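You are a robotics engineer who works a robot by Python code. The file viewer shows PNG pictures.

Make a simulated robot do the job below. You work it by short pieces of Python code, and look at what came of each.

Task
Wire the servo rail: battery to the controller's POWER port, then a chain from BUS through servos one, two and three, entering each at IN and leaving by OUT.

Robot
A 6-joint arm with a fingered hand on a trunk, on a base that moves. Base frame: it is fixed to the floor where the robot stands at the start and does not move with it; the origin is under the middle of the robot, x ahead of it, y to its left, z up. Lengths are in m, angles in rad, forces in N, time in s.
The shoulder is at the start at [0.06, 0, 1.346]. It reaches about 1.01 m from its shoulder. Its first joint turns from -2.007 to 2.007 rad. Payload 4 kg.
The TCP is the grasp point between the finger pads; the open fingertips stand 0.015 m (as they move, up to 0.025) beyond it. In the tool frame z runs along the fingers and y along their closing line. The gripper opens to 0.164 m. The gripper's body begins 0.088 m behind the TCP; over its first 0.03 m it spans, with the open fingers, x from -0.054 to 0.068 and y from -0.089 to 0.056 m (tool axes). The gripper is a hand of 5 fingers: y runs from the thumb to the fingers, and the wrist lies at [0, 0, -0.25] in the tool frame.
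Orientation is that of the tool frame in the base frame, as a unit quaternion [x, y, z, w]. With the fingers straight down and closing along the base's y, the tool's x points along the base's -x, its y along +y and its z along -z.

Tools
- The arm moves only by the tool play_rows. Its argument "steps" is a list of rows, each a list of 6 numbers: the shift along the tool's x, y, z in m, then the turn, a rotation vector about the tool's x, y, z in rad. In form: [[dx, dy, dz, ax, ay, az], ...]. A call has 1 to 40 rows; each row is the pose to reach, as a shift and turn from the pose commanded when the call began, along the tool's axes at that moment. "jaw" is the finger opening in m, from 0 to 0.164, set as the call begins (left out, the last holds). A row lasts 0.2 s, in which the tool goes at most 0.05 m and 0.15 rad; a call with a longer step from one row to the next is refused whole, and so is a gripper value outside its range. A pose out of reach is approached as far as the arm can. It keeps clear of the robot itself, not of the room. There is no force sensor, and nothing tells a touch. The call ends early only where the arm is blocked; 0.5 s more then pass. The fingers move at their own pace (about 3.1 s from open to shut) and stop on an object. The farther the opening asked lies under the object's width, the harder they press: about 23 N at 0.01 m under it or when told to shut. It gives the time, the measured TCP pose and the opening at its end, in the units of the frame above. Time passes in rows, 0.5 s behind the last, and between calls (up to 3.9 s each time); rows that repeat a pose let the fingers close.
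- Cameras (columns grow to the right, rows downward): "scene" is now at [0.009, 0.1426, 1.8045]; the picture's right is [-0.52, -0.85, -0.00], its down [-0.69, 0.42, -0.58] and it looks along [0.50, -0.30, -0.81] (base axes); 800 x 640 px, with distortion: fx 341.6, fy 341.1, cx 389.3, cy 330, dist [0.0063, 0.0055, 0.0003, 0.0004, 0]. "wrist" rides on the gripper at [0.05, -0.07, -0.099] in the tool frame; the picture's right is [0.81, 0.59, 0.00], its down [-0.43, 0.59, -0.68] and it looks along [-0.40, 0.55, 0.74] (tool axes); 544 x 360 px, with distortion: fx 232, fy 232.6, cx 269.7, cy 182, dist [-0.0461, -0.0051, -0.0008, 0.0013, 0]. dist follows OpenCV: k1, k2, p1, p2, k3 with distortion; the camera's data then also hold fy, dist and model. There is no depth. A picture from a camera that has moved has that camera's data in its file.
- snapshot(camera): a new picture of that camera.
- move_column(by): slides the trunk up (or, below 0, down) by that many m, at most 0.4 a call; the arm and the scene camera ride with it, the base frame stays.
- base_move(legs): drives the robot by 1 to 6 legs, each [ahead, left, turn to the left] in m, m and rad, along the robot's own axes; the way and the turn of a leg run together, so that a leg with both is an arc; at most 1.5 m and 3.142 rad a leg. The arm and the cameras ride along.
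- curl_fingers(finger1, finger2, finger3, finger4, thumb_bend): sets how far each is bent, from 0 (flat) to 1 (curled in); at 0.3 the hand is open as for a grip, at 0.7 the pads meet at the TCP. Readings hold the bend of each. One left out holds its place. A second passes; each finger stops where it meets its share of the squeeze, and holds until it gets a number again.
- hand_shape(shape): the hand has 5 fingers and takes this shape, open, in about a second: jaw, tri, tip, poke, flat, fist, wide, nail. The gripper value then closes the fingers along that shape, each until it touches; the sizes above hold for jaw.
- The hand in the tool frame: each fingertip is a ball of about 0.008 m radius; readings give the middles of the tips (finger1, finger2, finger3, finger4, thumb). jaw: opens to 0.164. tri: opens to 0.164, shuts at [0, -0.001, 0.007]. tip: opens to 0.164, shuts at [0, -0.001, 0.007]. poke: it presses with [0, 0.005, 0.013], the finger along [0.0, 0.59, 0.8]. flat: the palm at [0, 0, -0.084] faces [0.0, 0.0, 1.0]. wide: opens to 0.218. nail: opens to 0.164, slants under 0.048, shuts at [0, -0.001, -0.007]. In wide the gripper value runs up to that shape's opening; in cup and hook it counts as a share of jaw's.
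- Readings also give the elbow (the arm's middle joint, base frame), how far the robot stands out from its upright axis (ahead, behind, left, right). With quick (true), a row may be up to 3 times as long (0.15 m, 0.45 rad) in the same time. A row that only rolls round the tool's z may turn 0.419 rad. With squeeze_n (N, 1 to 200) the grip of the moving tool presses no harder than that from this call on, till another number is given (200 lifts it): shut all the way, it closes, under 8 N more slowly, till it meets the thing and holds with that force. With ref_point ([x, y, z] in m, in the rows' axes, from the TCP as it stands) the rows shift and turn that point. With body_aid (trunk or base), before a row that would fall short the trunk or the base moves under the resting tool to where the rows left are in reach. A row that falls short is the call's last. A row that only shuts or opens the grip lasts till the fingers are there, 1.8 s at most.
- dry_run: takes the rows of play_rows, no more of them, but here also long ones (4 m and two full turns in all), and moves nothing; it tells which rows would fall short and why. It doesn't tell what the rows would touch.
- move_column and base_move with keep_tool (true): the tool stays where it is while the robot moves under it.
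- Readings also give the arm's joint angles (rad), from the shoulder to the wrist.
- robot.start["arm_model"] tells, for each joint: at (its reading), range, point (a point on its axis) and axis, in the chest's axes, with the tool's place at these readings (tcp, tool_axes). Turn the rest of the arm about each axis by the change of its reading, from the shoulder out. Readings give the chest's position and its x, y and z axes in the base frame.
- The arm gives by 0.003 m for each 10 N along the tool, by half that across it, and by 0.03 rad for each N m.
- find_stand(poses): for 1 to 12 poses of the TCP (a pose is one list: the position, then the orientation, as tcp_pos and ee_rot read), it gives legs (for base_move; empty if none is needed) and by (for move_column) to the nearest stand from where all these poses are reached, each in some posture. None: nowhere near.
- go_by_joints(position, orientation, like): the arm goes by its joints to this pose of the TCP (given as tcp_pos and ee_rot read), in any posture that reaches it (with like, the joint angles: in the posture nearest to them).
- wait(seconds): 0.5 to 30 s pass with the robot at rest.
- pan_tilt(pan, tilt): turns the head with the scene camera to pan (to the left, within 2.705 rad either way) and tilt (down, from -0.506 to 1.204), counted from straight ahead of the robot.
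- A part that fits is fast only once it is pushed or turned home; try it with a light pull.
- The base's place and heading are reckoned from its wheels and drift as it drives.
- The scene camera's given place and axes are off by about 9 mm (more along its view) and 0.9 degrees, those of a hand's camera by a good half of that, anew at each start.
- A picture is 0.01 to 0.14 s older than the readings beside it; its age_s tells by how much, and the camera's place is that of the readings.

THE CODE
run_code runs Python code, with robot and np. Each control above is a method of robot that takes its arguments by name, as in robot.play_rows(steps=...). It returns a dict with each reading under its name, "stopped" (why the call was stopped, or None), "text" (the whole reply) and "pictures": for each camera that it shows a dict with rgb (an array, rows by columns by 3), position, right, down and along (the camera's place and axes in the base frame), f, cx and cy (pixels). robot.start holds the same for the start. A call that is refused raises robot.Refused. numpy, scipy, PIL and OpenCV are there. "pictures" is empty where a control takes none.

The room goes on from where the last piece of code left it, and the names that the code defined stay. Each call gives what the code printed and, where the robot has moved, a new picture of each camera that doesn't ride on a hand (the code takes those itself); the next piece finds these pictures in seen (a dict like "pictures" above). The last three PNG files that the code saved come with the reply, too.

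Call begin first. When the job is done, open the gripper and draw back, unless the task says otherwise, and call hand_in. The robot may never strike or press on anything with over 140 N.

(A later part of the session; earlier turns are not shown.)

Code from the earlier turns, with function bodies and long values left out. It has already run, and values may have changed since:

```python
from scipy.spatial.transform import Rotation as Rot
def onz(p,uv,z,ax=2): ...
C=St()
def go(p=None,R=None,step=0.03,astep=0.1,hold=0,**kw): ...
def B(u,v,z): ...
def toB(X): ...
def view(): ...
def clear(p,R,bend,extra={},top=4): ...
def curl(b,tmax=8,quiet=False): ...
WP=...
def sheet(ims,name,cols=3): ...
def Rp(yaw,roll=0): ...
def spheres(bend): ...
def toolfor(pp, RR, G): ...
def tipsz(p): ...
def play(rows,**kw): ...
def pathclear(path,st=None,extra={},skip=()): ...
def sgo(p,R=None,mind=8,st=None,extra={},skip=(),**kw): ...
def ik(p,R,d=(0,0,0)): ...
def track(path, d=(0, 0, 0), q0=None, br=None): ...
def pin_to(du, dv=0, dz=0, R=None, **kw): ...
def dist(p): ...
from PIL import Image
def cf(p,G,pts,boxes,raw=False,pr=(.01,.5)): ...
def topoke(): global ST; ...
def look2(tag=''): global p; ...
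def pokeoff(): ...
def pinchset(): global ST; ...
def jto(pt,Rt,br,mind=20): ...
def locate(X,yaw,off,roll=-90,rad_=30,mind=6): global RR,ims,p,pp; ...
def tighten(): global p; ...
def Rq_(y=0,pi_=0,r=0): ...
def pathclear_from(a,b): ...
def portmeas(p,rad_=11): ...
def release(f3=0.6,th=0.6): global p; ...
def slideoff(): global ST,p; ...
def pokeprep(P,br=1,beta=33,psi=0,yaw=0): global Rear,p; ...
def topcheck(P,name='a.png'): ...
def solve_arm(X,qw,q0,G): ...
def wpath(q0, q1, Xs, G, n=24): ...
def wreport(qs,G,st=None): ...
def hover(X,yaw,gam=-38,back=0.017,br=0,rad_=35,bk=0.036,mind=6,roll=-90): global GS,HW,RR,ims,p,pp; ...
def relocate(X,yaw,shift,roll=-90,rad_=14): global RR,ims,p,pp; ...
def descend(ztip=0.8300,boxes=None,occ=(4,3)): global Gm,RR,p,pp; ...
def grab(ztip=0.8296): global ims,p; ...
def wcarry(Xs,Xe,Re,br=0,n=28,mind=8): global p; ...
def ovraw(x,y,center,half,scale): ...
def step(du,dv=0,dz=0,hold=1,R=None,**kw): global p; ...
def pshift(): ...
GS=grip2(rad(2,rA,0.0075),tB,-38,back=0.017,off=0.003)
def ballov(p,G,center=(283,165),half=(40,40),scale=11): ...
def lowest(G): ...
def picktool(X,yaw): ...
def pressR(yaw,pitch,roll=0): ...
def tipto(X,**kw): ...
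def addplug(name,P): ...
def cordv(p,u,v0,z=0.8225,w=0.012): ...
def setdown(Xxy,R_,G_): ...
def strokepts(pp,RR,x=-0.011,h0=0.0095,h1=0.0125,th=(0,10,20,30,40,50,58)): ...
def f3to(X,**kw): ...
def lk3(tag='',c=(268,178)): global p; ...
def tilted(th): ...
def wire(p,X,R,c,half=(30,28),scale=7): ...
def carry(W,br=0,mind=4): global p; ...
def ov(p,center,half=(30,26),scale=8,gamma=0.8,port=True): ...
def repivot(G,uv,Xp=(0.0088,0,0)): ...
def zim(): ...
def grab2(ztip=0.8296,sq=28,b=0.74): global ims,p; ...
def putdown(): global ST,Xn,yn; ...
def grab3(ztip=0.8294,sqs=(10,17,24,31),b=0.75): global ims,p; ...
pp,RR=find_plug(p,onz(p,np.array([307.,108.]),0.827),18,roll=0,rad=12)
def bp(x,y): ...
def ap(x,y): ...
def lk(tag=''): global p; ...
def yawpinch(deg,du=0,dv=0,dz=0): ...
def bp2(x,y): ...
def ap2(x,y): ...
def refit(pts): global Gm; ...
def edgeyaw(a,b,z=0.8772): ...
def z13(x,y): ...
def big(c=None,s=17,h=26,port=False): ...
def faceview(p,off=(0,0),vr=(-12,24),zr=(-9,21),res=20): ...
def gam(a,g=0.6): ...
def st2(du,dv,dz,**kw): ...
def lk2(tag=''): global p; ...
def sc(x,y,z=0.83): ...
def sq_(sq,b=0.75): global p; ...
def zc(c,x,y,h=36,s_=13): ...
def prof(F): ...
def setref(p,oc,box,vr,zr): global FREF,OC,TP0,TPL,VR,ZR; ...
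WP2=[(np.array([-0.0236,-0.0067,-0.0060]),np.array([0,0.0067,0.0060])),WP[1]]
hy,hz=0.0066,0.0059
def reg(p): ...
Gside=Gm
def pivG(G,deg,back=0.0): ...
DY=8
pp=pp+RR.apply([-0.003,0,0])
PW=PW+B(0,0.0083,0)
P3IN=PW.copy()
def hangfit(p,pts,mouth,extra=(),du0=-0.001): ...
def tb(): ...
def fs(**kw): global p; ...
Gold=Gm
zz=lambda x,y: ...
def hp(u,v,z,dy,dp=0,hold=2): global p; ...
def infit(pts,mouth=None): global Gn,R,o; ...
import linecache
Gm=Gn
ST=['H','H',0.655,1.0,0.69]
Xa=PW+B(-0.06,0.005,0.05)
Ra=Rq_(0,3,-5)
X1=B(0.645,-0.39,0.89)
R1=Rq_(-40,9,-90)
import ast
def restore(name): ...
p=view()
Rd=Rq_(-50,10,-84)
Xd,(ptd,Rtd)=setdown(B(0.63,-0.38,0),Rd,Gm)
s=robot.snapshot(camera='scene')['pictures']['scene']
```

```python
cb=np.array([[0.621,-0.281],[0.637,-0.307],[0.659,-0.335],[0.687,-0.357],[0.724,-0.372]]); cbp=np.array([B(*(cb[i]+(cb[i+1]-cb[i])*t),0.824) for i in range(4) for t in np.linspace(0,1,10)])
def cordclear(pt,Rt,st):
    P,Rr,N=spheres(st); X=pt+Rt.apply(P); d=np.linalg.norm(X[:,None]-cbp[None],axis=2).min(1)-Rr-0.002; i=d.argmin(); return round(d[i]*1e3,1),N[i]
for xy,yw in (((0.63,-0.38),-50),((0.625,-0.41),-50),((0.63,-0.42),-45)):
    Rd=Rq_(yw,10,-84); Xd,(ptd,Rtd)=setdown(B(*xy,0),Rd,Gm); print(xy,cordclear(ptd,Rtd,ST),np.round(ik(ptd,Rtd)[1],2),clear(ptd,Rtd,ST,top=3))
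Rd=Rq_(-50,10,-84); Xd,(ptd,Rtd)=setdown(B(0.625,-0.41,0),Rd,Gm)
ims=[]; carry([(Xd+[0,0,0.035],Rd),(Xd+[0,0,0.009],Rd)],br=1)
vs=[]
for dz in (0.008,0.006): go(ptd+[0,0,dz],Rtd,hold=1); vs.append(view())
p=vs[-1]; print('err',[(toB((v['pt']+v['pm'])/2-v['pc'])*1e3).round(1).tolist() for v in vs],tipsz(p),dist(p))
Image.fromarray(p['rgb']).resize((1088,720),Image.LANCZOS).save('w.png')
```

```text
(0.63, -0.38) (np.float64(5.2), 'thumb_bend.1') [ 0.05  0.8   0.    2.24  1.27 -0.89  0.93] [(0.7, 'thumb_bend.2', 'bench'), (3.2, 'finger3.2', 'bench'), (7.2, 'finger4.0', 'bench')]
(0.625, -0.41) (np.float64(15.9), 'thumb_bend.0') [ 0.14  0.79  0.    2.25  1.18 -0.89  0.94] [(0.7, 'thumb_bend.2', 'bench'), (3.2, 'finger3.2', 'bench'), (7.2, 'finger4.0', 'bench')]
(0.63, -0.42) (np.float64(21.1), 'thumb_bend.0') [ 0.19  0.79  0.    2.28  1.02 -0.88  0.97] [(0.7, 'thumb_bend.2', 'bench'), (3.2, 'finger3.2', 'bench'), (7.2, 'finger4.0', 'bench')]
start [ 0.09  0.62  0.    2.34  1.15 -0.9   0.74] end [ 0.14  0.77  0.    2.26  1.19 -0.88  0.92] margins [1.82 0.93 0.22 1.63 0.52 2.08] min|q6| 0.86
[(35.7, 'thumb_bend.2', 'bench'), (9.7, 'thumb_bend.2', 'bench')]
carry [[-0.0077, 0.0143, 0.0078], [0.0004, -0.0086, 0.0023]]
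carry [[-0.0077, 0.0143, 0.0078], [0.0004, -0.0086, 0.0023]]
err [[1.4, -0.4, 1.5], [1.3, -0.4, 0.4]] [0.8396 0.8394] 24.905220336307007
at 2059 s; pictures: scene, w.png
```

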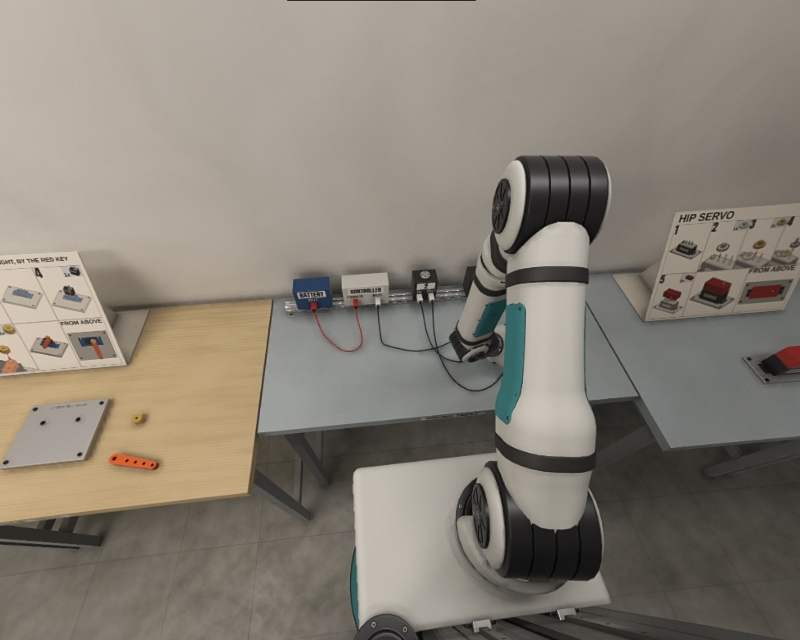

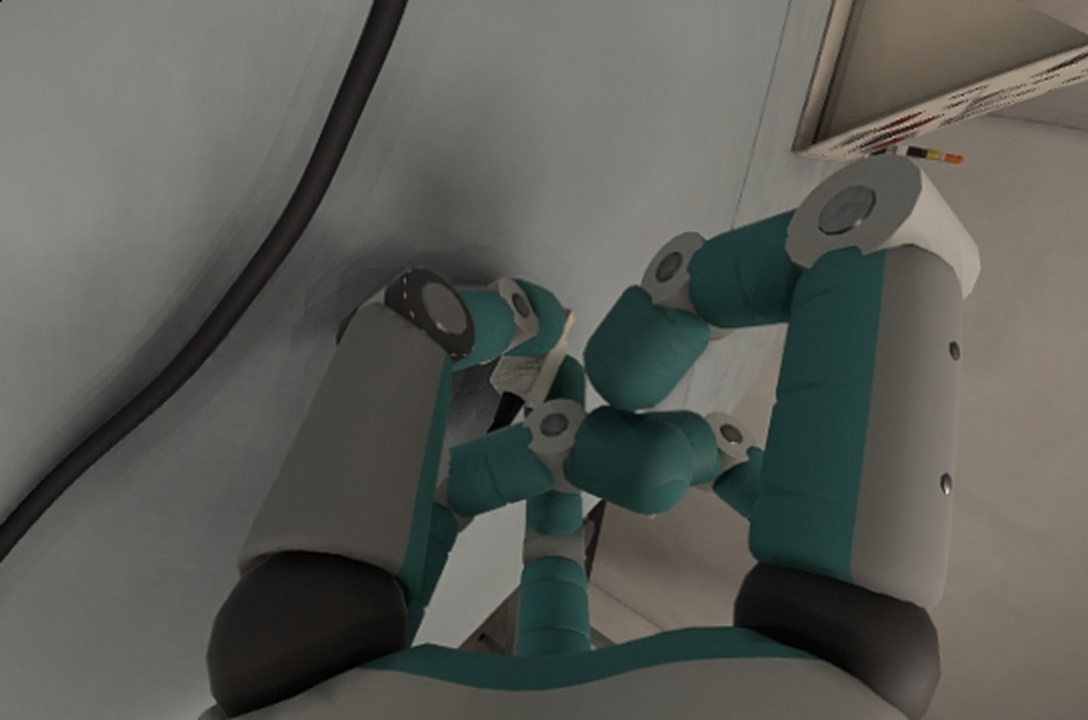

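```python
go(ptd+[0,0,-0.0003],Rtd,step=0.003,hold=2); p=view(); print(tipsz(p))
Xn=C.p+C.R.apply(Gm[0]); Xn[2]=0.827
play([(C.p,C.R)]*3,squeeze_n=12); curl([None,None,0.56,None,0.65],quiet=True); ST=['H','H',0.6,1.0,0.68]
p=view(); a_=np.array(Image.fromarray(p['rgb']))
go(C.p+B(0,0.0,0.024),step=0.006); curl([None,None,0.6,None,0.68])
p=view(); Image.fromarray(np.hstack([a_,p['rgb']])).resize((1632,540),Image.LANCZOS).save('b.png')
DY=8; DR=0; hover(Xn,-50,gam=-37,back=0.018,br=1,roll=-90,rad_=40)
```

```text
[0.8331 0.8329]
t 2066.7 bend [0.75, 0.75, 0.6, 1.0, 0.69] tips [[0.0267, -0.0092, -0.0316], [0.0158, 0.0214, -0.032], [-0.0175, 0.0226, 0.0076], [0.0203, 0.0063, -0.047], [-0.0002, -0.0093, 0.0042]]
eps 6.9 rA 0.0192
Traceback (most recent call last):
  File "code490", line 7, in <module>
    DY=8; DR=0; hover(Xn,-50,gam=-37,back=0.018,br=1,roll=-90,rad_=40)
                ~~~~~^^^^^^^^^^^^^^^^^^^^^^^^^^^^^^^^^^^^^^^^^^^^^^^^^
  File "code195", line 8, in hover
    if np.linalg.norm((pt-C.p)[:2])>0.08 or (Rt*C.R.inv()).magnitude()>0.3: jto(pt-f*bk+[0,0,0.09],Rt,br)
                                                                            ~~~^^^^^^^^^^^^^^^^^^^^^^^^^^
  File "code175", line 2, in jto
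    q=ik(pt,Rt)[br]; assert (np.minimum(q-QR[:,0],QR[:,1]-q)[[0,1,3,4,5,6]]>0).all(),q
                            ~~~~~~~~~~~~~~~~~~~~~~~~~~~~~~~~~~~~~~~~~~~~~~~~~~~~~~^^
AssertionError: [ 0.1855  0.4156  0.      2.6188  0.7568 -0.8503  0.9639]
at 2067 s; pictures: scene, b.png
```

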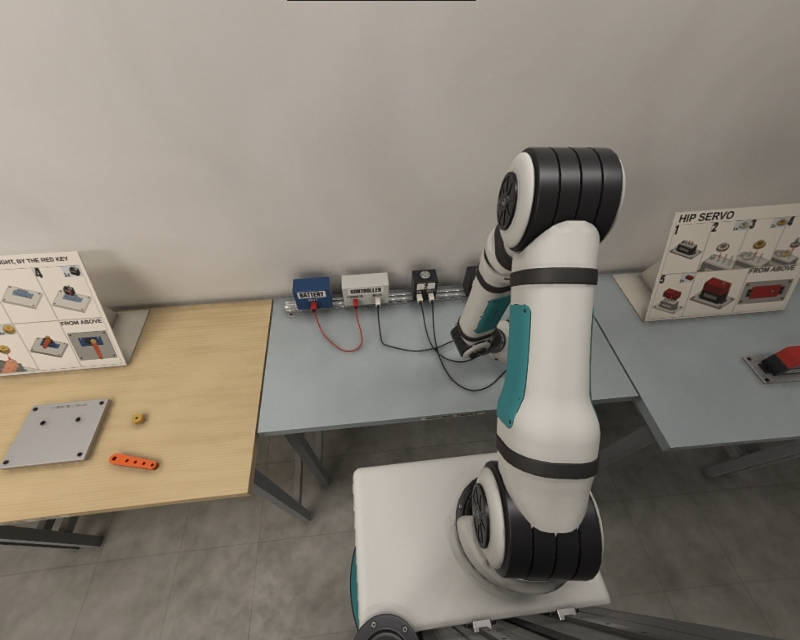

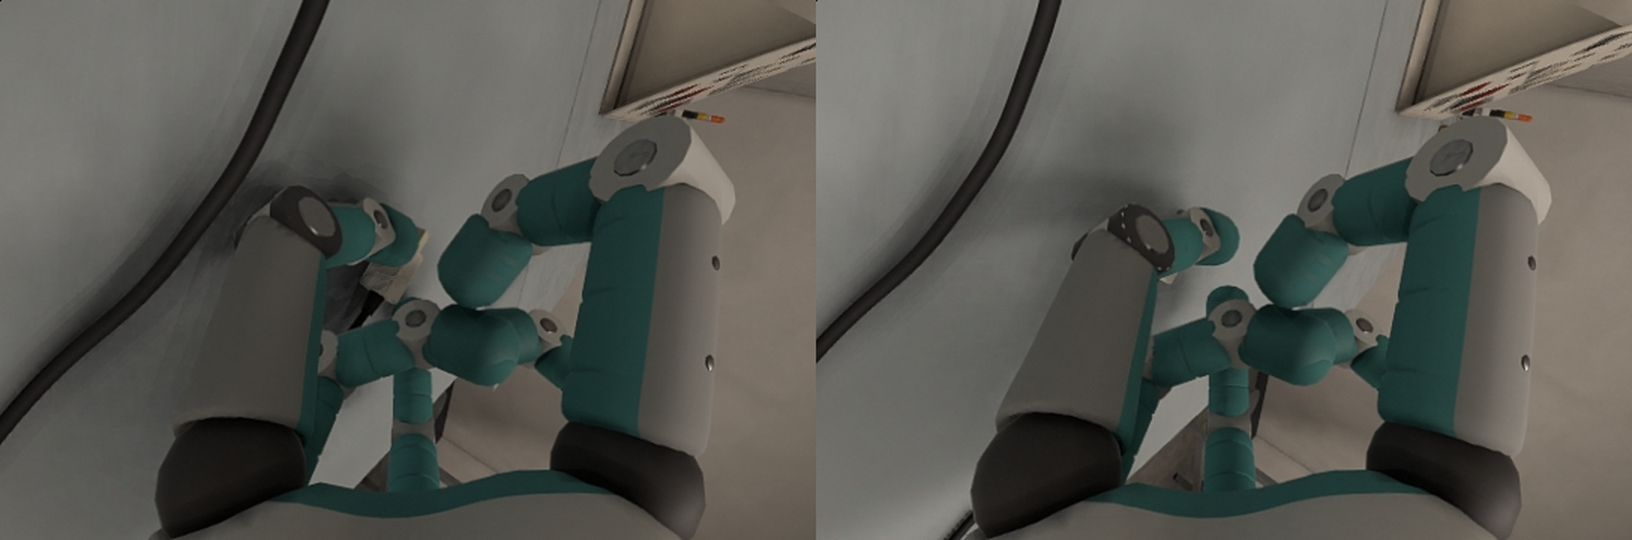

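```python
pt,Rt=picktool(Xn,-50); f_=Rp(-50+DY,-90).apply([1,0,0])
print(np.degrees(toB((Rt*C.R.inv()).as_rotvec())).round(1), toB(pt-C.p))
for P_ in (pt,pt-f_*0.036+[0,0,0.022]): print(np.round(ik(P_,Rt)[1],2),clear(P_,Rt,ST,top=3),cordclear(P_,Rt,ST))
print(track([(C.p,C.R),(pt-f_*0.036+[0,0,0.022],Rt)],br=1),pathclear([(pt-f_*0.036+[0,0,0.022],Rt)]))
print((Rot.from_matrix(GS[1]).inv()*Rot.from_matrix(Gold[1])).as_euler('ZYX',degrees=True),(Rot.from_matrix(GS[1]).inv()*Rot.from_matrix(Gside[1])).as_euler('ZYX',degrees=True))
```

```text
[-0.  -0.3 20.6] [-0.008   0.0106 -0.0249]
[ 0.25  0.77  0.    2.42  0.61 -0.97  1.09] [(-1.2, 'thumb_bend.2', 'bench'), (0.9, 'finger3.2', 'bench'), (5.8, 'finger4.0', 'bench')] (np.float64(23.7), 'thumb_bend.0')
[ 0.19  0.69  0.    2.53  0.66 -0.99  1.12] [(20.8, 'thumb_bend.2', 'bench'), (22.9, 'finger3.2', 'bench'), (27.8, 'finger4.0', 'bench')] (np.float64(44.3), 'thumb_bend.0')
start [ 0.14  0.72  0.    2.28  1.21 -0.87  0.89] end [ 0.19  0.69  0.    2.53  0.66 -0.99  1.12] margins [1.77 1.   0.03 1.65 0.42 1.88] min|q6| 0.87 (20.8, 'thumb_bend.2', 'bench')
[ 0.591  -9.4752 -1.5875] [ -1.3283 -12.4747  -0.4881]
at 2067 s; pictures: none, as the robot has not moved
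```

```python
sgo(pt-f_*0.030+[0,0,0.024],Rt,mind=6)
hover(Xn,-50,gam=-37,back=0.018,br=1,roll=-90,rad_=40,bk=0.032)
```

```text
eps 6.9 rA 0.0192
fit n 98 rms px 0.25 sd [0.0848 0.1713 8.6327]
score 0.80
plug at [ 0.6257 -0.4123  0.827 ] yaw,pitch,roll [-45.9   0.  -90. ]
at 2069 s; pictures: scene, w.png, a.png
```

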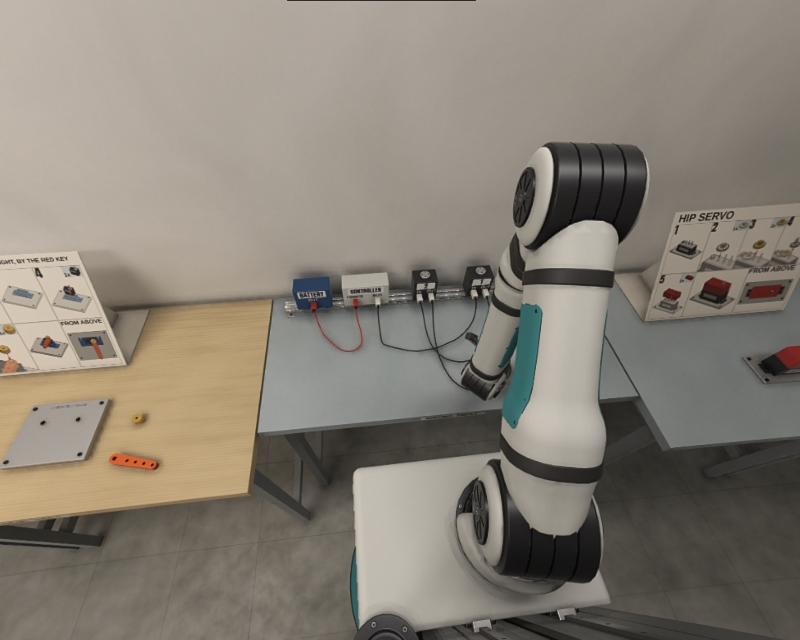

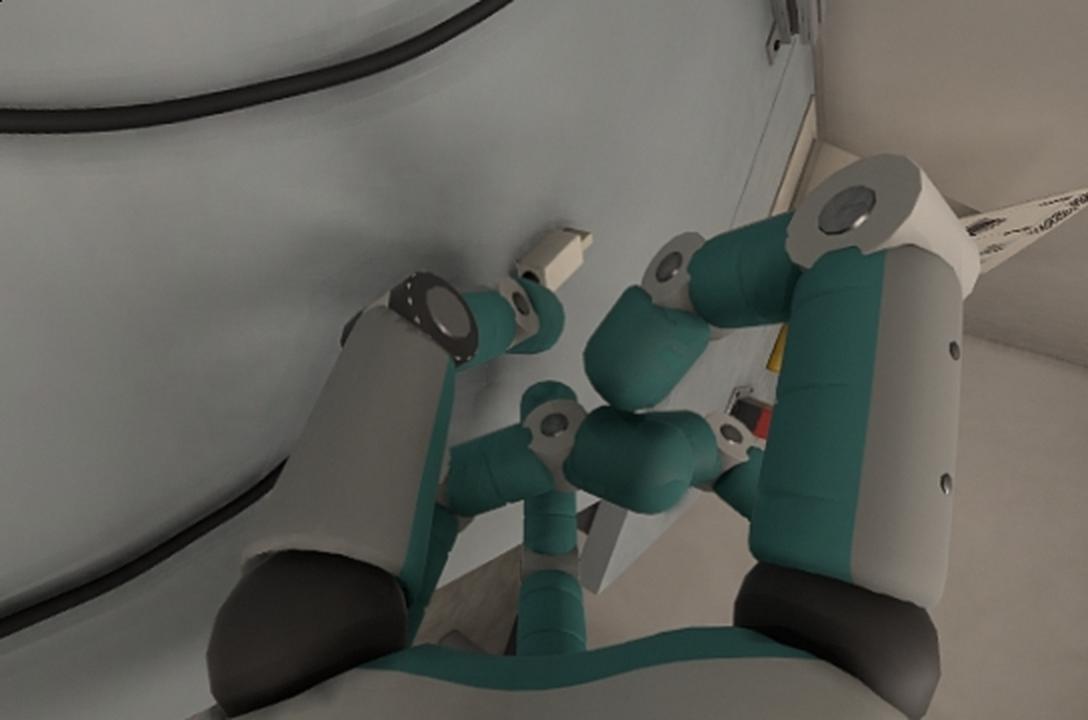

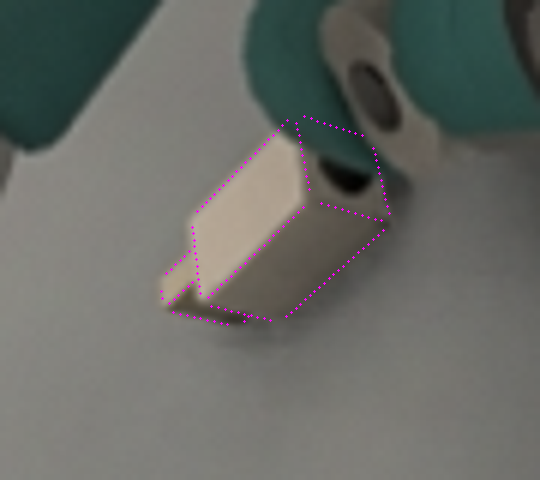

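```python
pp=pp+RR.apply([-0.003,0,0])
pt,Rt=picktool(pp,-46); print(np.round(ik(pt+[0,0,0.022],Rt)[1],2))
ims=[]; p=descend(0.8296,WP,(4,3)); print(clear(C.p,C.R,ST,top=4)); ims=[zim()]
Image.fromarray(ov(p,(280,170),(44,44),10,gamma=0.8,port=False)).save('a.png')
```

```text
[ 0.3   0.69  0.    2.48  0.51 -0.96  1.07]
sync [ 1.4  0.7 -0.4] fits [[0.6249, -0.4098, 0.827], [0.6249, -0.4075, 0.827], [0.6241, -0.4082, 0.827]]
plug at [ 0.6244 -0.4089  0.827 ] yaw,pitch,roll [-44.9   0.  -90. ]
low t 2072.5 err [ 0.2 -1.2  0.5] bend [0.75, 0.75, 0.6, 1.0, 0.69] [-0.0175, 0.0226, 0.0076] [-0.0002, -0.0093, 0.0042]
tips z [0.8287 0.8301]
[[-17.5, -1.0, -21.0], [-20.3, -2.5, 15.4]]
[(-1.6, 'thumb_bend.2', 'bench'), (0.5, 'finger3.2', 'bench'), (5.4, 'finger4.0', 'bench'), (25.6, 'palm', 'bench')]
at 2072 s; pictures: scene, a.png
```

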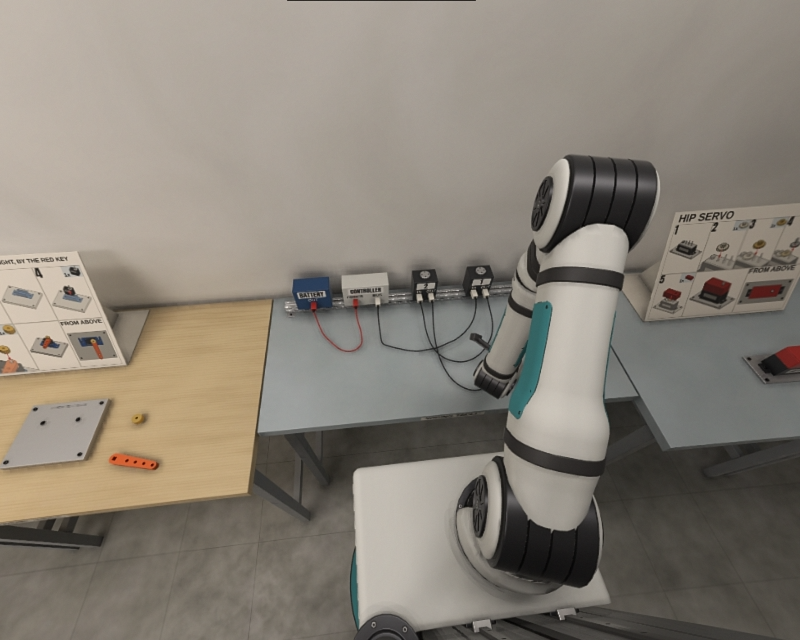

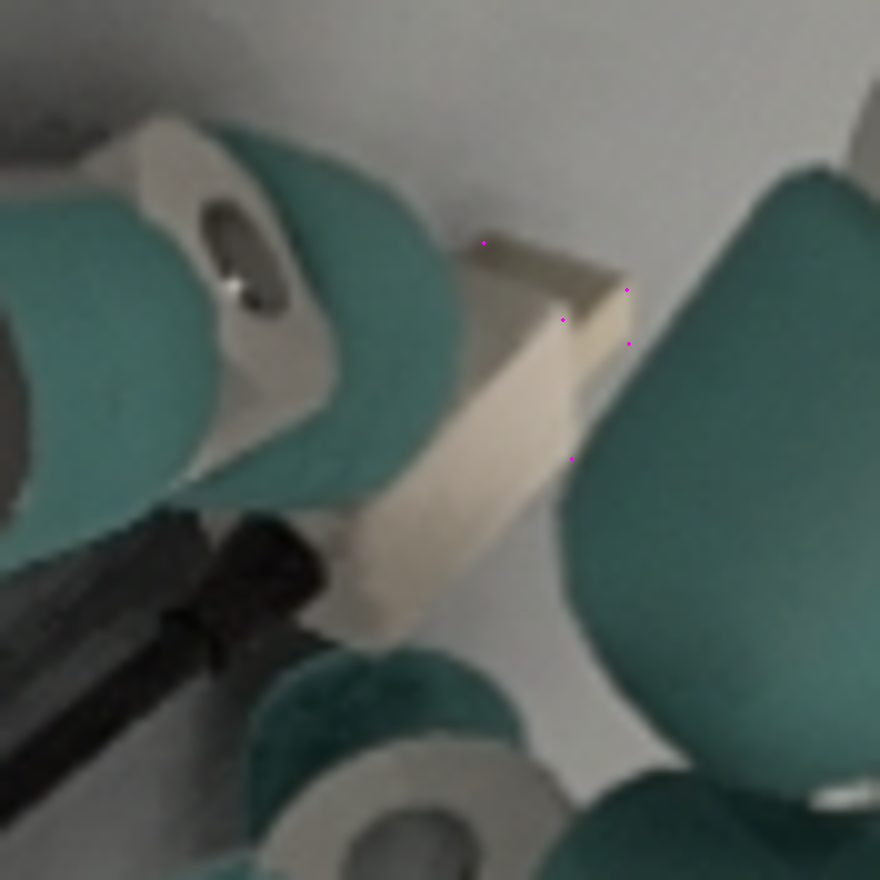

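```python
for sq in (10,17): sq_(sq)
sheet(ims,'b.png',3)
Image.fromarray(ov(p,(280,162),(36,36),13,gamma=0.8,port=False)).save('a.png')
```

```text
10 [0.75, 0.75, 0.64, 1.0, 0.68] [[-11.4, 16.5, 7.7], [0.3, -6.2, 1.0]] 26.4
17 [0.75, 0.75, 0.64, 1.0, 0.68] [[-8.9, 16.3, 8.4], [-0.2, -7.2, 2.0]] 25.9
at 2078 s; pictures: scene, b.png, a.png
```

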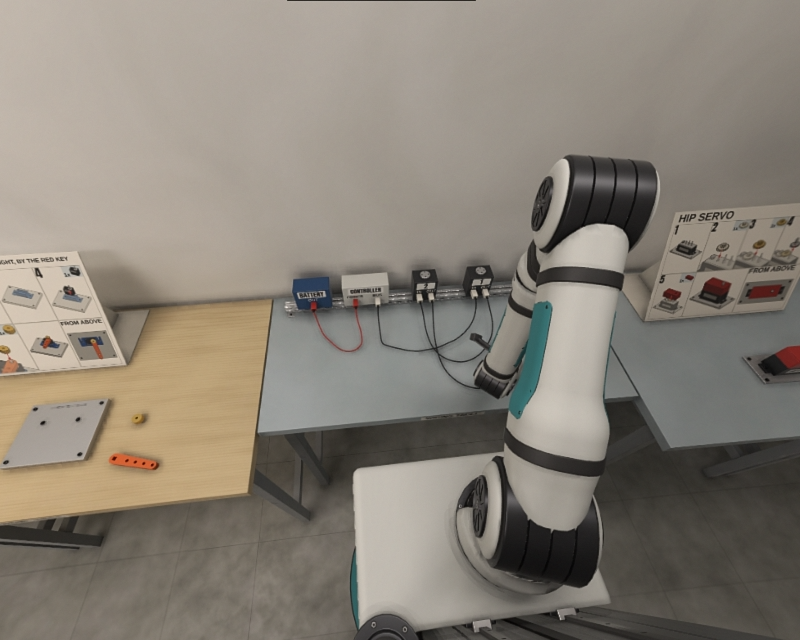

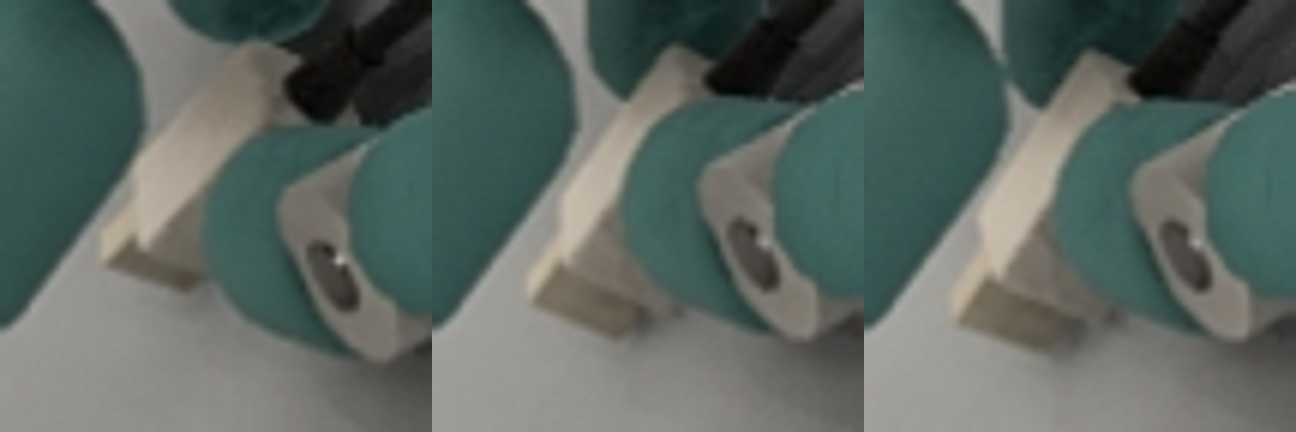

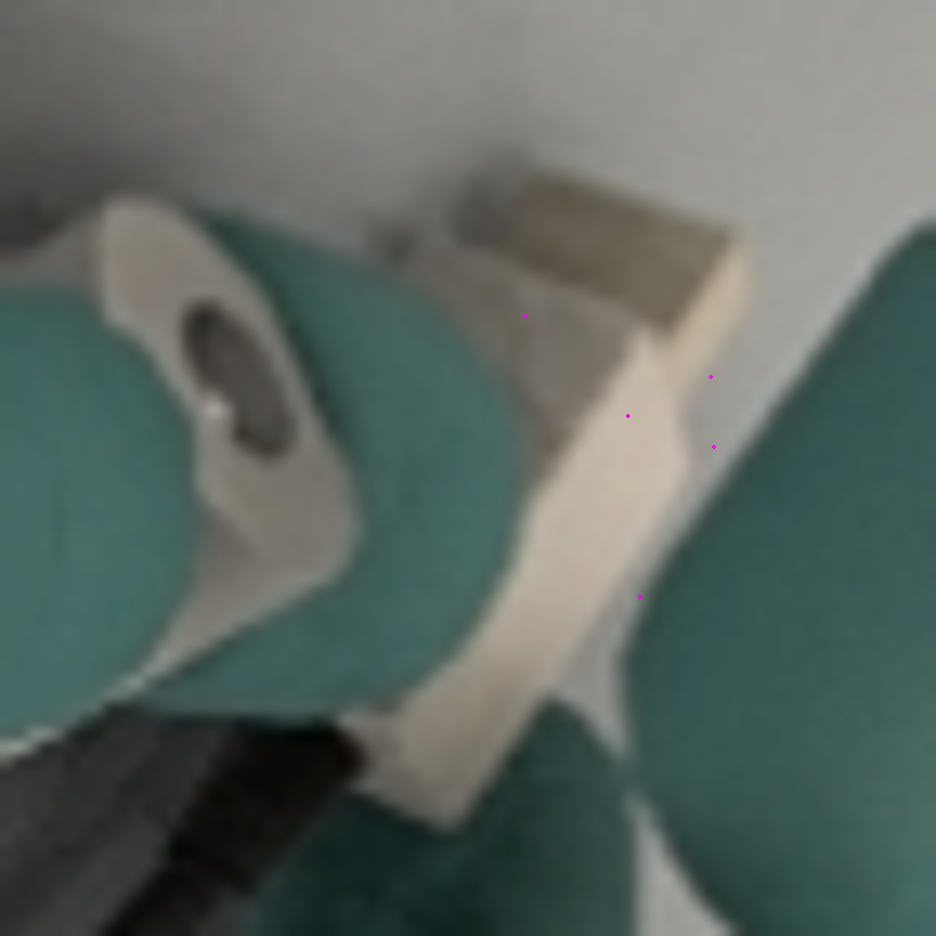

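```python
pts=[((0,-hy,-hz),(690,465)),((0,-hy,hz),(642,325)),((0.0088,-0.0059,-0.0023),(752,298)),((0.0088,-0.0059,0.0023),(738,236)),((0.0088,0.0059,0.0023),(542,170)),((-0.0236,-hy,-hz),(452,835)),((-0.0236,-hy,hz),(392,725)),((0,-0.0059,0.0023),(668,352))]
Gt=cf(p,Gside,[(X,z13(*c)) for X,c in pts],WP2,raw=True)
ballov(p,Gt).save('a.png')
for dg in (0,):
  for yp in ((0,0,0),(0,2,-1)):
    pt,Rt=toolfor(P3IN+B(-0.004,0,0),Rq_(*yp),Gt); print(dg,yp,np.round(ik(pt,Rt)[0],2),clear(pt,Rt,['H','H',0.64,1.0,0.70],top=4))
```

```text
res [ 0.1  0.1  0.6  0.1  0.  -0.6  0.1 -0.2 -0.1 -0.1 -0.   0.3 -0.  -0.5 -1.3  1.2] sdf [np.float64(6.9), np.float64(7.0)] sd [0.2 0.3 0.5] [1.1 0.7 1.1]
  tip [12.5  3.6 28.4] ypr [-26.7  -0.1 -87.8] [[-20.1, -2.6, -12.9], [-19.3, -2.1, 13.0]]
0 (0, 0, 0) [0.87 1.2  0.   1.34 1.45 1.31 0.28] [(5.7, 'finger1.1', 's3'), (10.2, 'finger3.0', 'bench'), (12.4, 'thumb_bend.2', 's3'), (17.0, 'finger2.1', 's3')]
0 (0, 2, -1) [0.86 1.18 0.   1.35 1.42 1.28 0.3 ] [(4.0, 'finger1.1', 's3'), (11.9, 'thumb_bend.2', 's3'), (13.1, 'finger3.0', 'bench'), (17.4, 'finger2.1', 's3')]
at 2078 s; pictures: a.png
```

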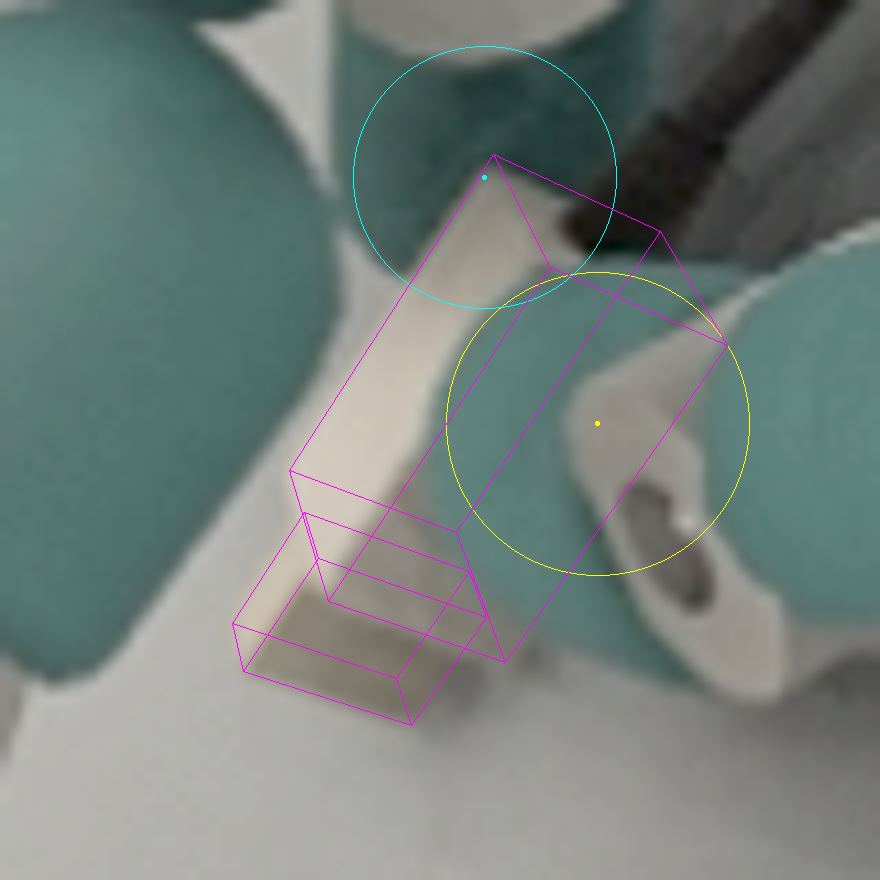

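```python
ims=[zim()]; sq_(24)
go(C.p+[0,0,0.008],step=0.004,hold=3); C.r=robot.wait(seconds=1.5); p=view(); print('lifted',C.r['bend'],(p['tips'][[2,4]]*1e3).round(1).tolist(),dist(p)); ims.append(zim())
sheet(ims,'b.png',3)
Image.fromarray(ov(p,(280,162),(36,36),13,gamma=0.8,port=False)).save('a.png')
```

```text
24 [0.75, 0.75, 0.65, 1.0, 0.68] [[-7.1, 15.0, 8.4], [0.3, -5.8, 2.3]] 22.9
lifted [0.75, 0.75, 0.64, 1.0, 0.68] [[-7.1, 15.0, 8.4], [0.3, -5.8, 2.3]] 22.90436639595167
at 2083 s; pictures: scene, b.png, a.png
```

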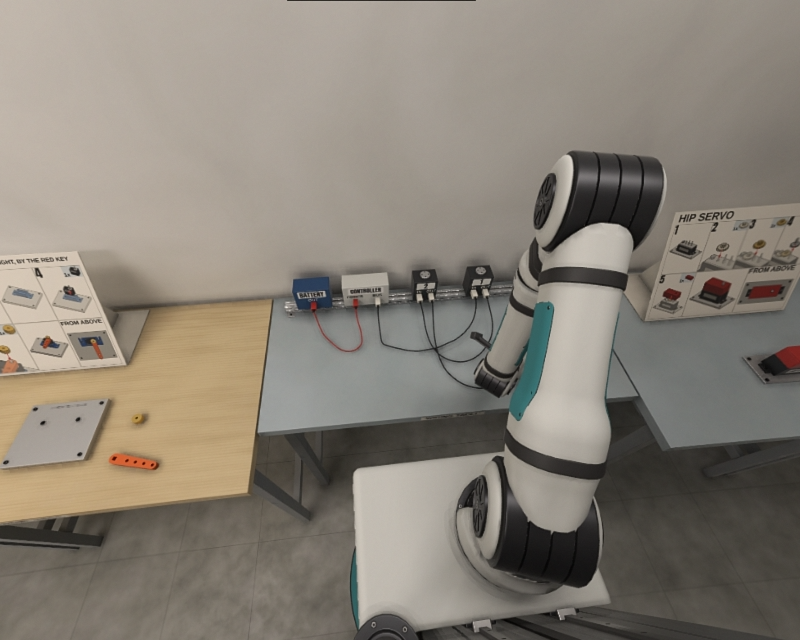

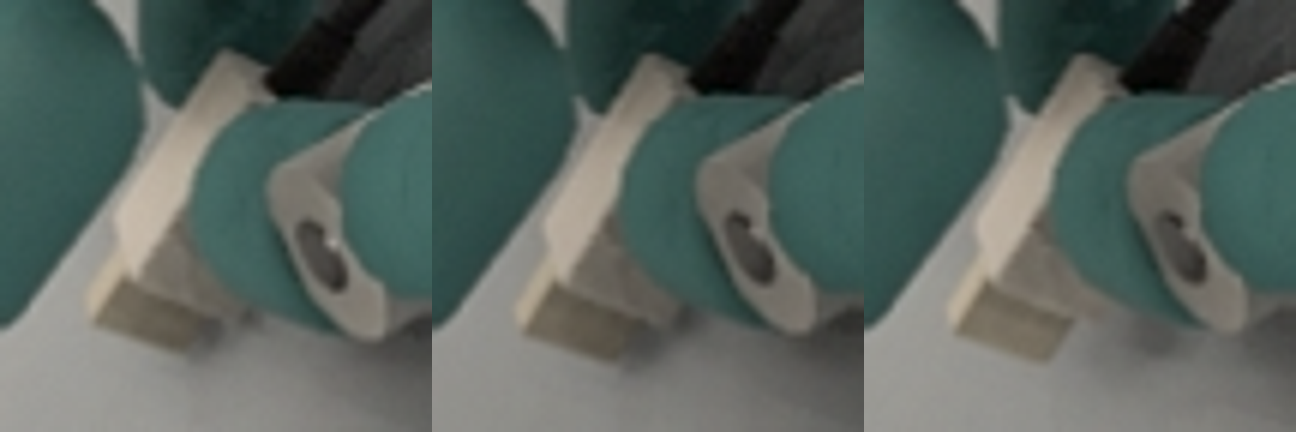

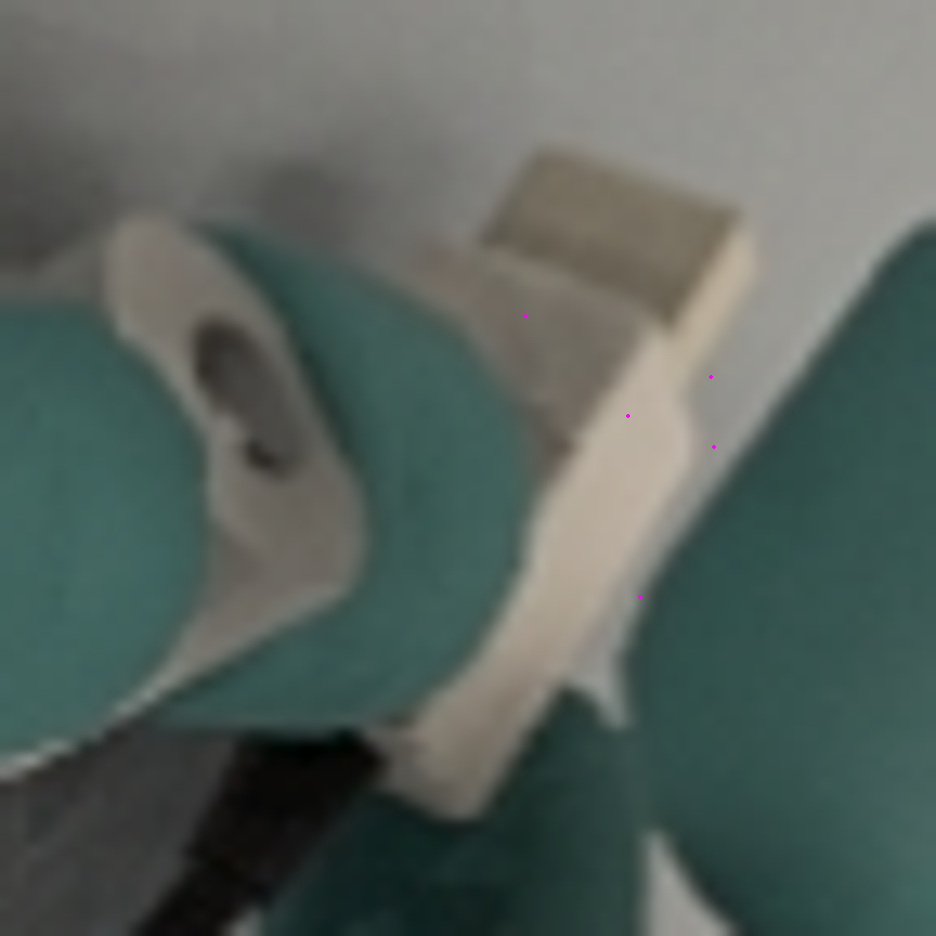

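```python
pts=[((0,-hy,-hz),(694,452)),((0,-hy,hz),(652,322)),((0.0088,-0.0059,-0.0023),(758,272)),((0.0088,-0.0059,0.0023),(744,214)),((0.0088,0.0059,0.0023),(546,145)),((-0.0236,-hy,-hz),(472,824)),((-0.0236,-hy,hz),(412,732)),((0,-0.0059,0.0023),(672,338)),((0,hy,hz),(432,246))]
Gm=cf(p,Gt,[(X,z13(*c)) for X,c in pts],WP2,raw=True); ST=['H','H',0.645,1.0,0.70]
ballov(p,Gm).save('a.png')
for yp in ((0,0,0),(0,1,-1),(-0.5,0.5,-2)):
    pt,Rt=toolfor(P3IN+B(-0.004,0,0),Rq_(*yp),Gm); print(yp,np.round(ik(pt,Rt)[0],2),clear(pt,Rt,ST,top=4))
Xe=PW+B(-0.06,0,0.07); Re=Rq_(0,3,-5)
X1=B(0.65,-0.42,0.89); R1=Rq_(-32,0,-92); pt1,Rt1=toolfor(X1,R1,Gm); q1=ik(pt1,Rt1)[1]; print(np.round(q1,2),np.round(ik(*toolfor(Xe,Re,Gm))[0],2))
print(track([(C.p,C.R),(pt1,Rt1)],br=1))
qs=wpath(q1,ik(*toolfor(Xe,Re,Gm))[0],[X1,B(0.705,-0.445,0.935),Xe],Gm,28); wreport(qs,Gm)
```

```text
res [ 0.5 -0.2  0.7 -0.2  0.1 -0.2  0.2  0.1 -0.3  0.2 -0.2  0.9  0.  -0.2 -0.8  1.4 -0.3 -0.7] sdf [np.float64(5.3), np.float64(5.6)] sd [0.2 0.3 0.5] [1.  0.7 1.2]
  tip [13.5  2.3 27.7] ypr [-23.6   0.5 -85.6] [[-19.7, -2.8, -11.3], [-18.4, -1.6, 11.6]]
(0, 0, 0) [0.86 1.16 0.   1.38 1.42 1.25 0.3 ] [(3.9, 'finger1.1', 's3'), (11.9, 'thumb_bend.2', 's3'), (14.3, 'finger3.0', 'bench'), (18.4, 'finger2.1', 's3')]
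(0, 1, -1) [0.85 1.14 0.   1.39 1.41 1.23 0.3 ] [(3.1, 'finger1.1', 's3'), (11.7, 'thumb_bend.2', 's3'), (16.0, 'finger3.0', 'bench'), (18.5, 'finger2.1', 's3')]
(-0.5, 0.5, -2) [0.85 1.13 0.   1.41 1.42 1.21 0.27] [(4.0, 'finger1.1', 's3'), (11.8, 'thumb_bend.2', 's3'), (15.9, 'finger3.0', 'bench'), (18.9, 'finger2.1', 's3')]
[ 0.19  0.62  0.    2.4   0.88 -0.9   0.82] [0.91 0.88 0.   1.64 1.32 1.2  0.28]
start [ 0.3   0.75  0.    2.46  0.48 -0.99  1.09] end [ 0.19  0.62  0.    2.4   0.88 -0.9   0.82] margins [1.66 0.94 0.1  1.98 0.43 1.91] min|q6| 0.90
margins [1.04 0.7  0.18 1.54 0.21 2.2 ] clear (62.9, 'thumb_bend.2', 'bench')
[[-33.0, 2.0, -90.0], [-34.0, 8.0, -79.0], [-33.0, 14.0, -68.0], [-28.0, 18.0, -55.0], [-21.0, 19.0, -41.0], [-13.0, 17.0, -27.0], [-5.0, 11.0, -13.0]]
at 2083 s; pictures: a.png
```

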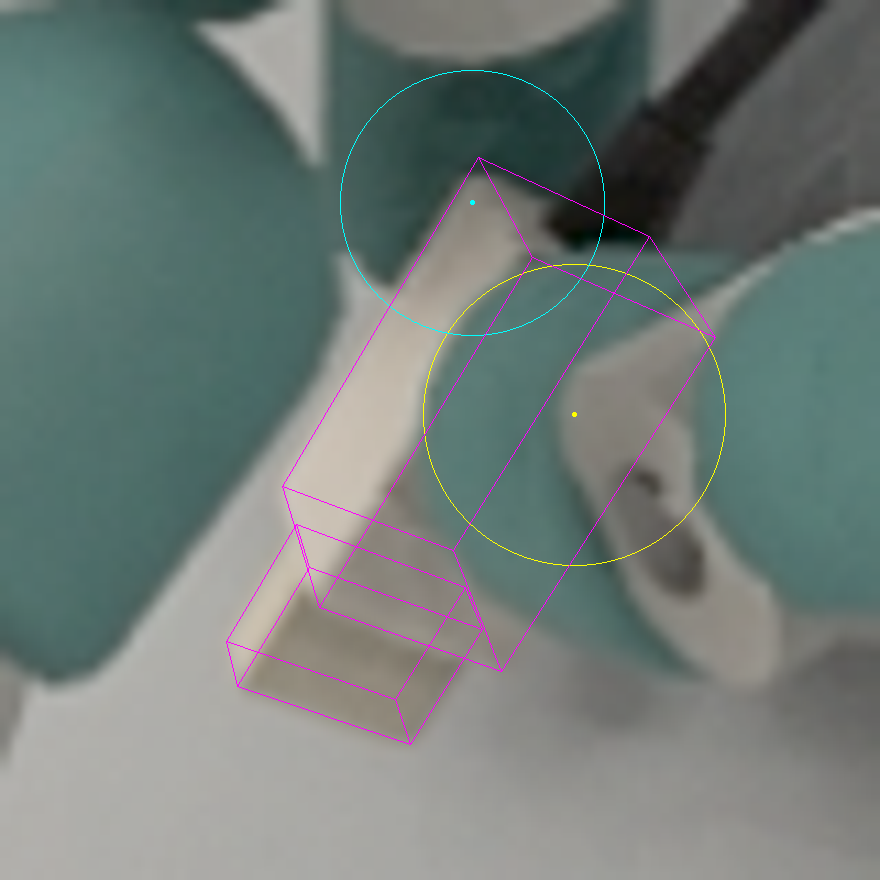

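```python
ims=[]; carry([(X1,R1)],br=1)
if dist(p)>20:
    try: wcarry([B(0.705,-0.445,0.935)],Xe,Re,br=0)
    except RuntimeError as e: print('again',e); wcarry([],Xe,Re,br=0,n=16)
p=view(); print((p['tips'][[2,4]]*1e3).round(1).tolist(),dist(p))
RI=Rq_(-0.5,-0.5,-1)
if dist(p)>20:
    ims=[]; carry([(PW+B(-0.04,0,0.02),Rq_(-0.5,1.0,-1)),(PW+B(-0.023,0,0.002),RI)],br=0)
    pin_to(-0.019,-0.001,-0.0007,step=0.004,hold=2); p=view(); pA=p
    Image.fromarray(ov(p,(280,162),(36,36),13,gamma=0.8,port=True)).save('a.png')
Image.fromarray(p['rgb']).resize((1088,720),Image.LANCZOS).save('w.png')
```

```text
start [ 0.3   0.75  0.    2.46  0.48 -0.99  1.09] end [ 0.19  0.62  0.    2.4   0.88 -0.9   0.82] margins [1.66 0.94 0.1  1.98 0.43 1.91] min|q6| 0.90
[(7.9, 'thumb_bend.2', 'bench')]
carry [[-0.0071, 0.015, 0.0084], [0.0003, -0.0058, 0.0023]]
margins [1.04 0.7  0.18 1.54 0.21 2.2 ] clear (64.3, 'thumb_bend.2', 'bench')
[[-33.0, 2.0, -90.0], [-34.0, 8.0, -79.0], [-33.0, 14.0, -68.0], [-28.0, 18.0, -55.0], [-21.0, 19.0, -41.0], [-13.0, 17.0, -27.0], [-5.0, 11.0, -13.0]]
[0.909, 0.869, 0.0, 1.651, 1.328, 1.197, 0.278] [0.91 0.88 0.   1.64 1.32 1.2  0.28]
[[-7.1, 15.0, 8.4], [0.4, -5.0, 0.7]] 22.705505940189926
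start [0.91 0.87 0.   1.65 1.33 1.19 0.28] end [0.88 1.12 0.   1.46 1.43 1.24 0.23] margins [1.05 1.19 0.92 1.43 0.17 2.72] min|q6| 1.19
[(36.0, 'finger3.0', 'bench'), (16.2, 'finger3.0', 'bench')]
carry [[-0.0071, 0.015, 0.0084], [0.0004, -0.005, 0.0007]]
carry [[-0.0071, 0.015, 0.0084], [0.0004, -0.005, 0.0007]]
at 2094 s; pictures: scene, a.png, w.png
```

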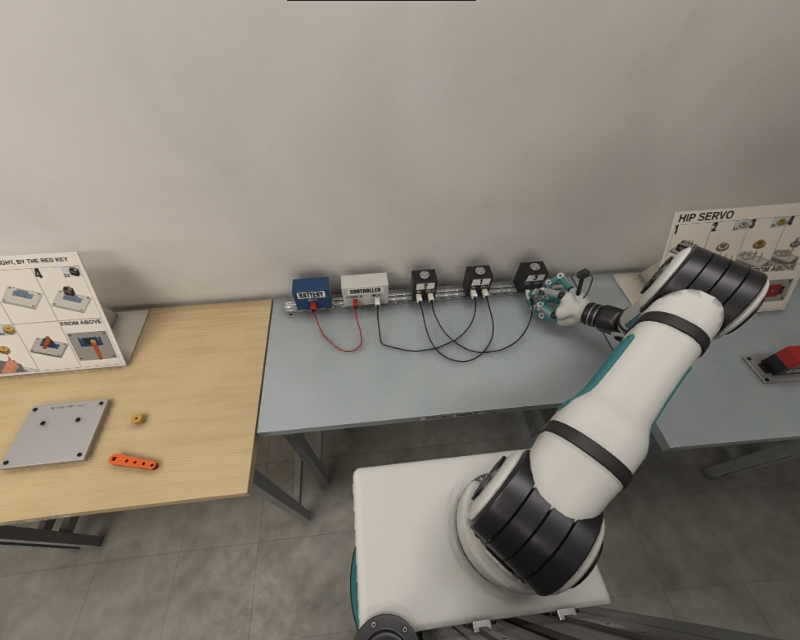

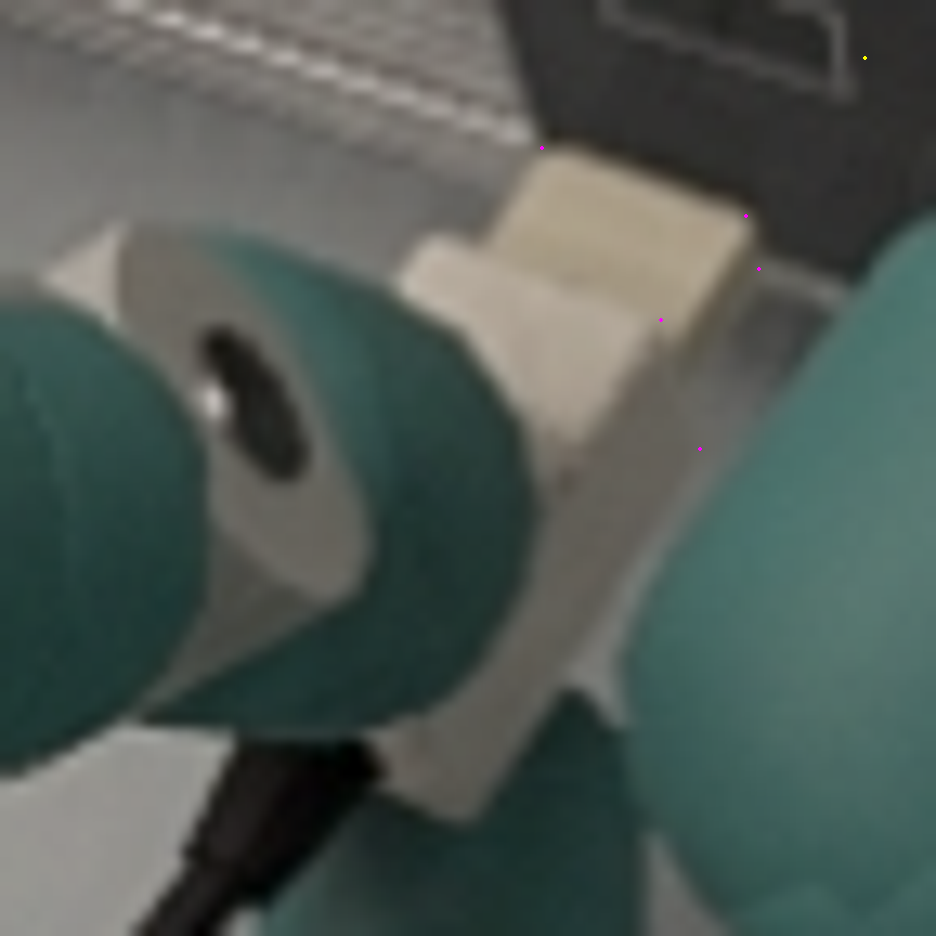

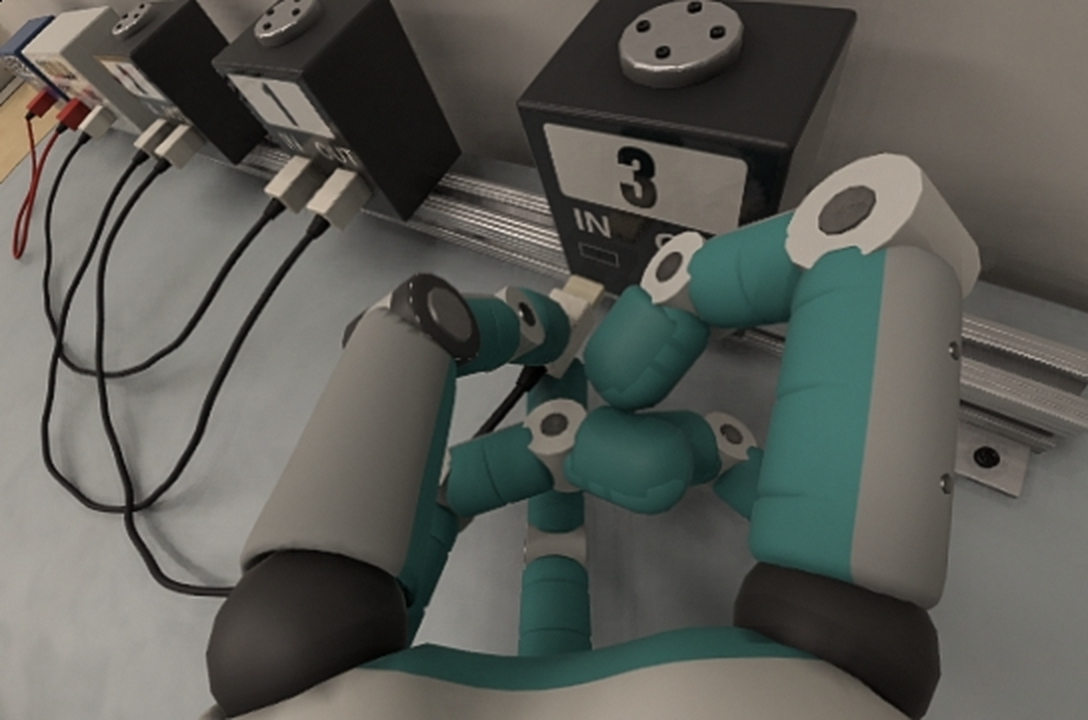

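```python
pref=p; SHP=np.array([-0.001,-0.005,0.006]); ims=[]
for du in (-14.5,-12.8,-11.8,-11.0): st2(du,-1.2,-0.8)
sheet(ims,'a.png',4)
```

```text
(-14.5, -1.2, -0.8) err [-2.   0.7 -0.9] tips [[-7.1, 15.0, 8.4], [0.4, -5.0, 0.7]] shift [0.2 0. ]
   reg -1.6 0.4 0.98
(-12.8, -1.2, -0.8) err [-2.1  0.5 -0.7] tips [[-7.1, 15.0, 8.4], [0.4, -5.0, 0.7]] shift [0.2 0.2]
   reg -2.25 1.35 0.98
(-11.8, -1.2, -0.8) err [-2.5 -0.2 -0. ] tips [[-7.1, 15.0, 8.4], [0.4, -5.0, 0.7]] shift [0.2 0.2]
   reg -1.05 0.6 0.98
(-11.0, -1.2, -0.8) err [-1.  -0.9 -0.1] tips [[-7.1, 15.0, 8.4], [0.4, -5.0, 0.7]] shift [0.2 0.2]
   reg -0.1 -1.0 0.98
at 2097 s; pictures: scene, a.png
```

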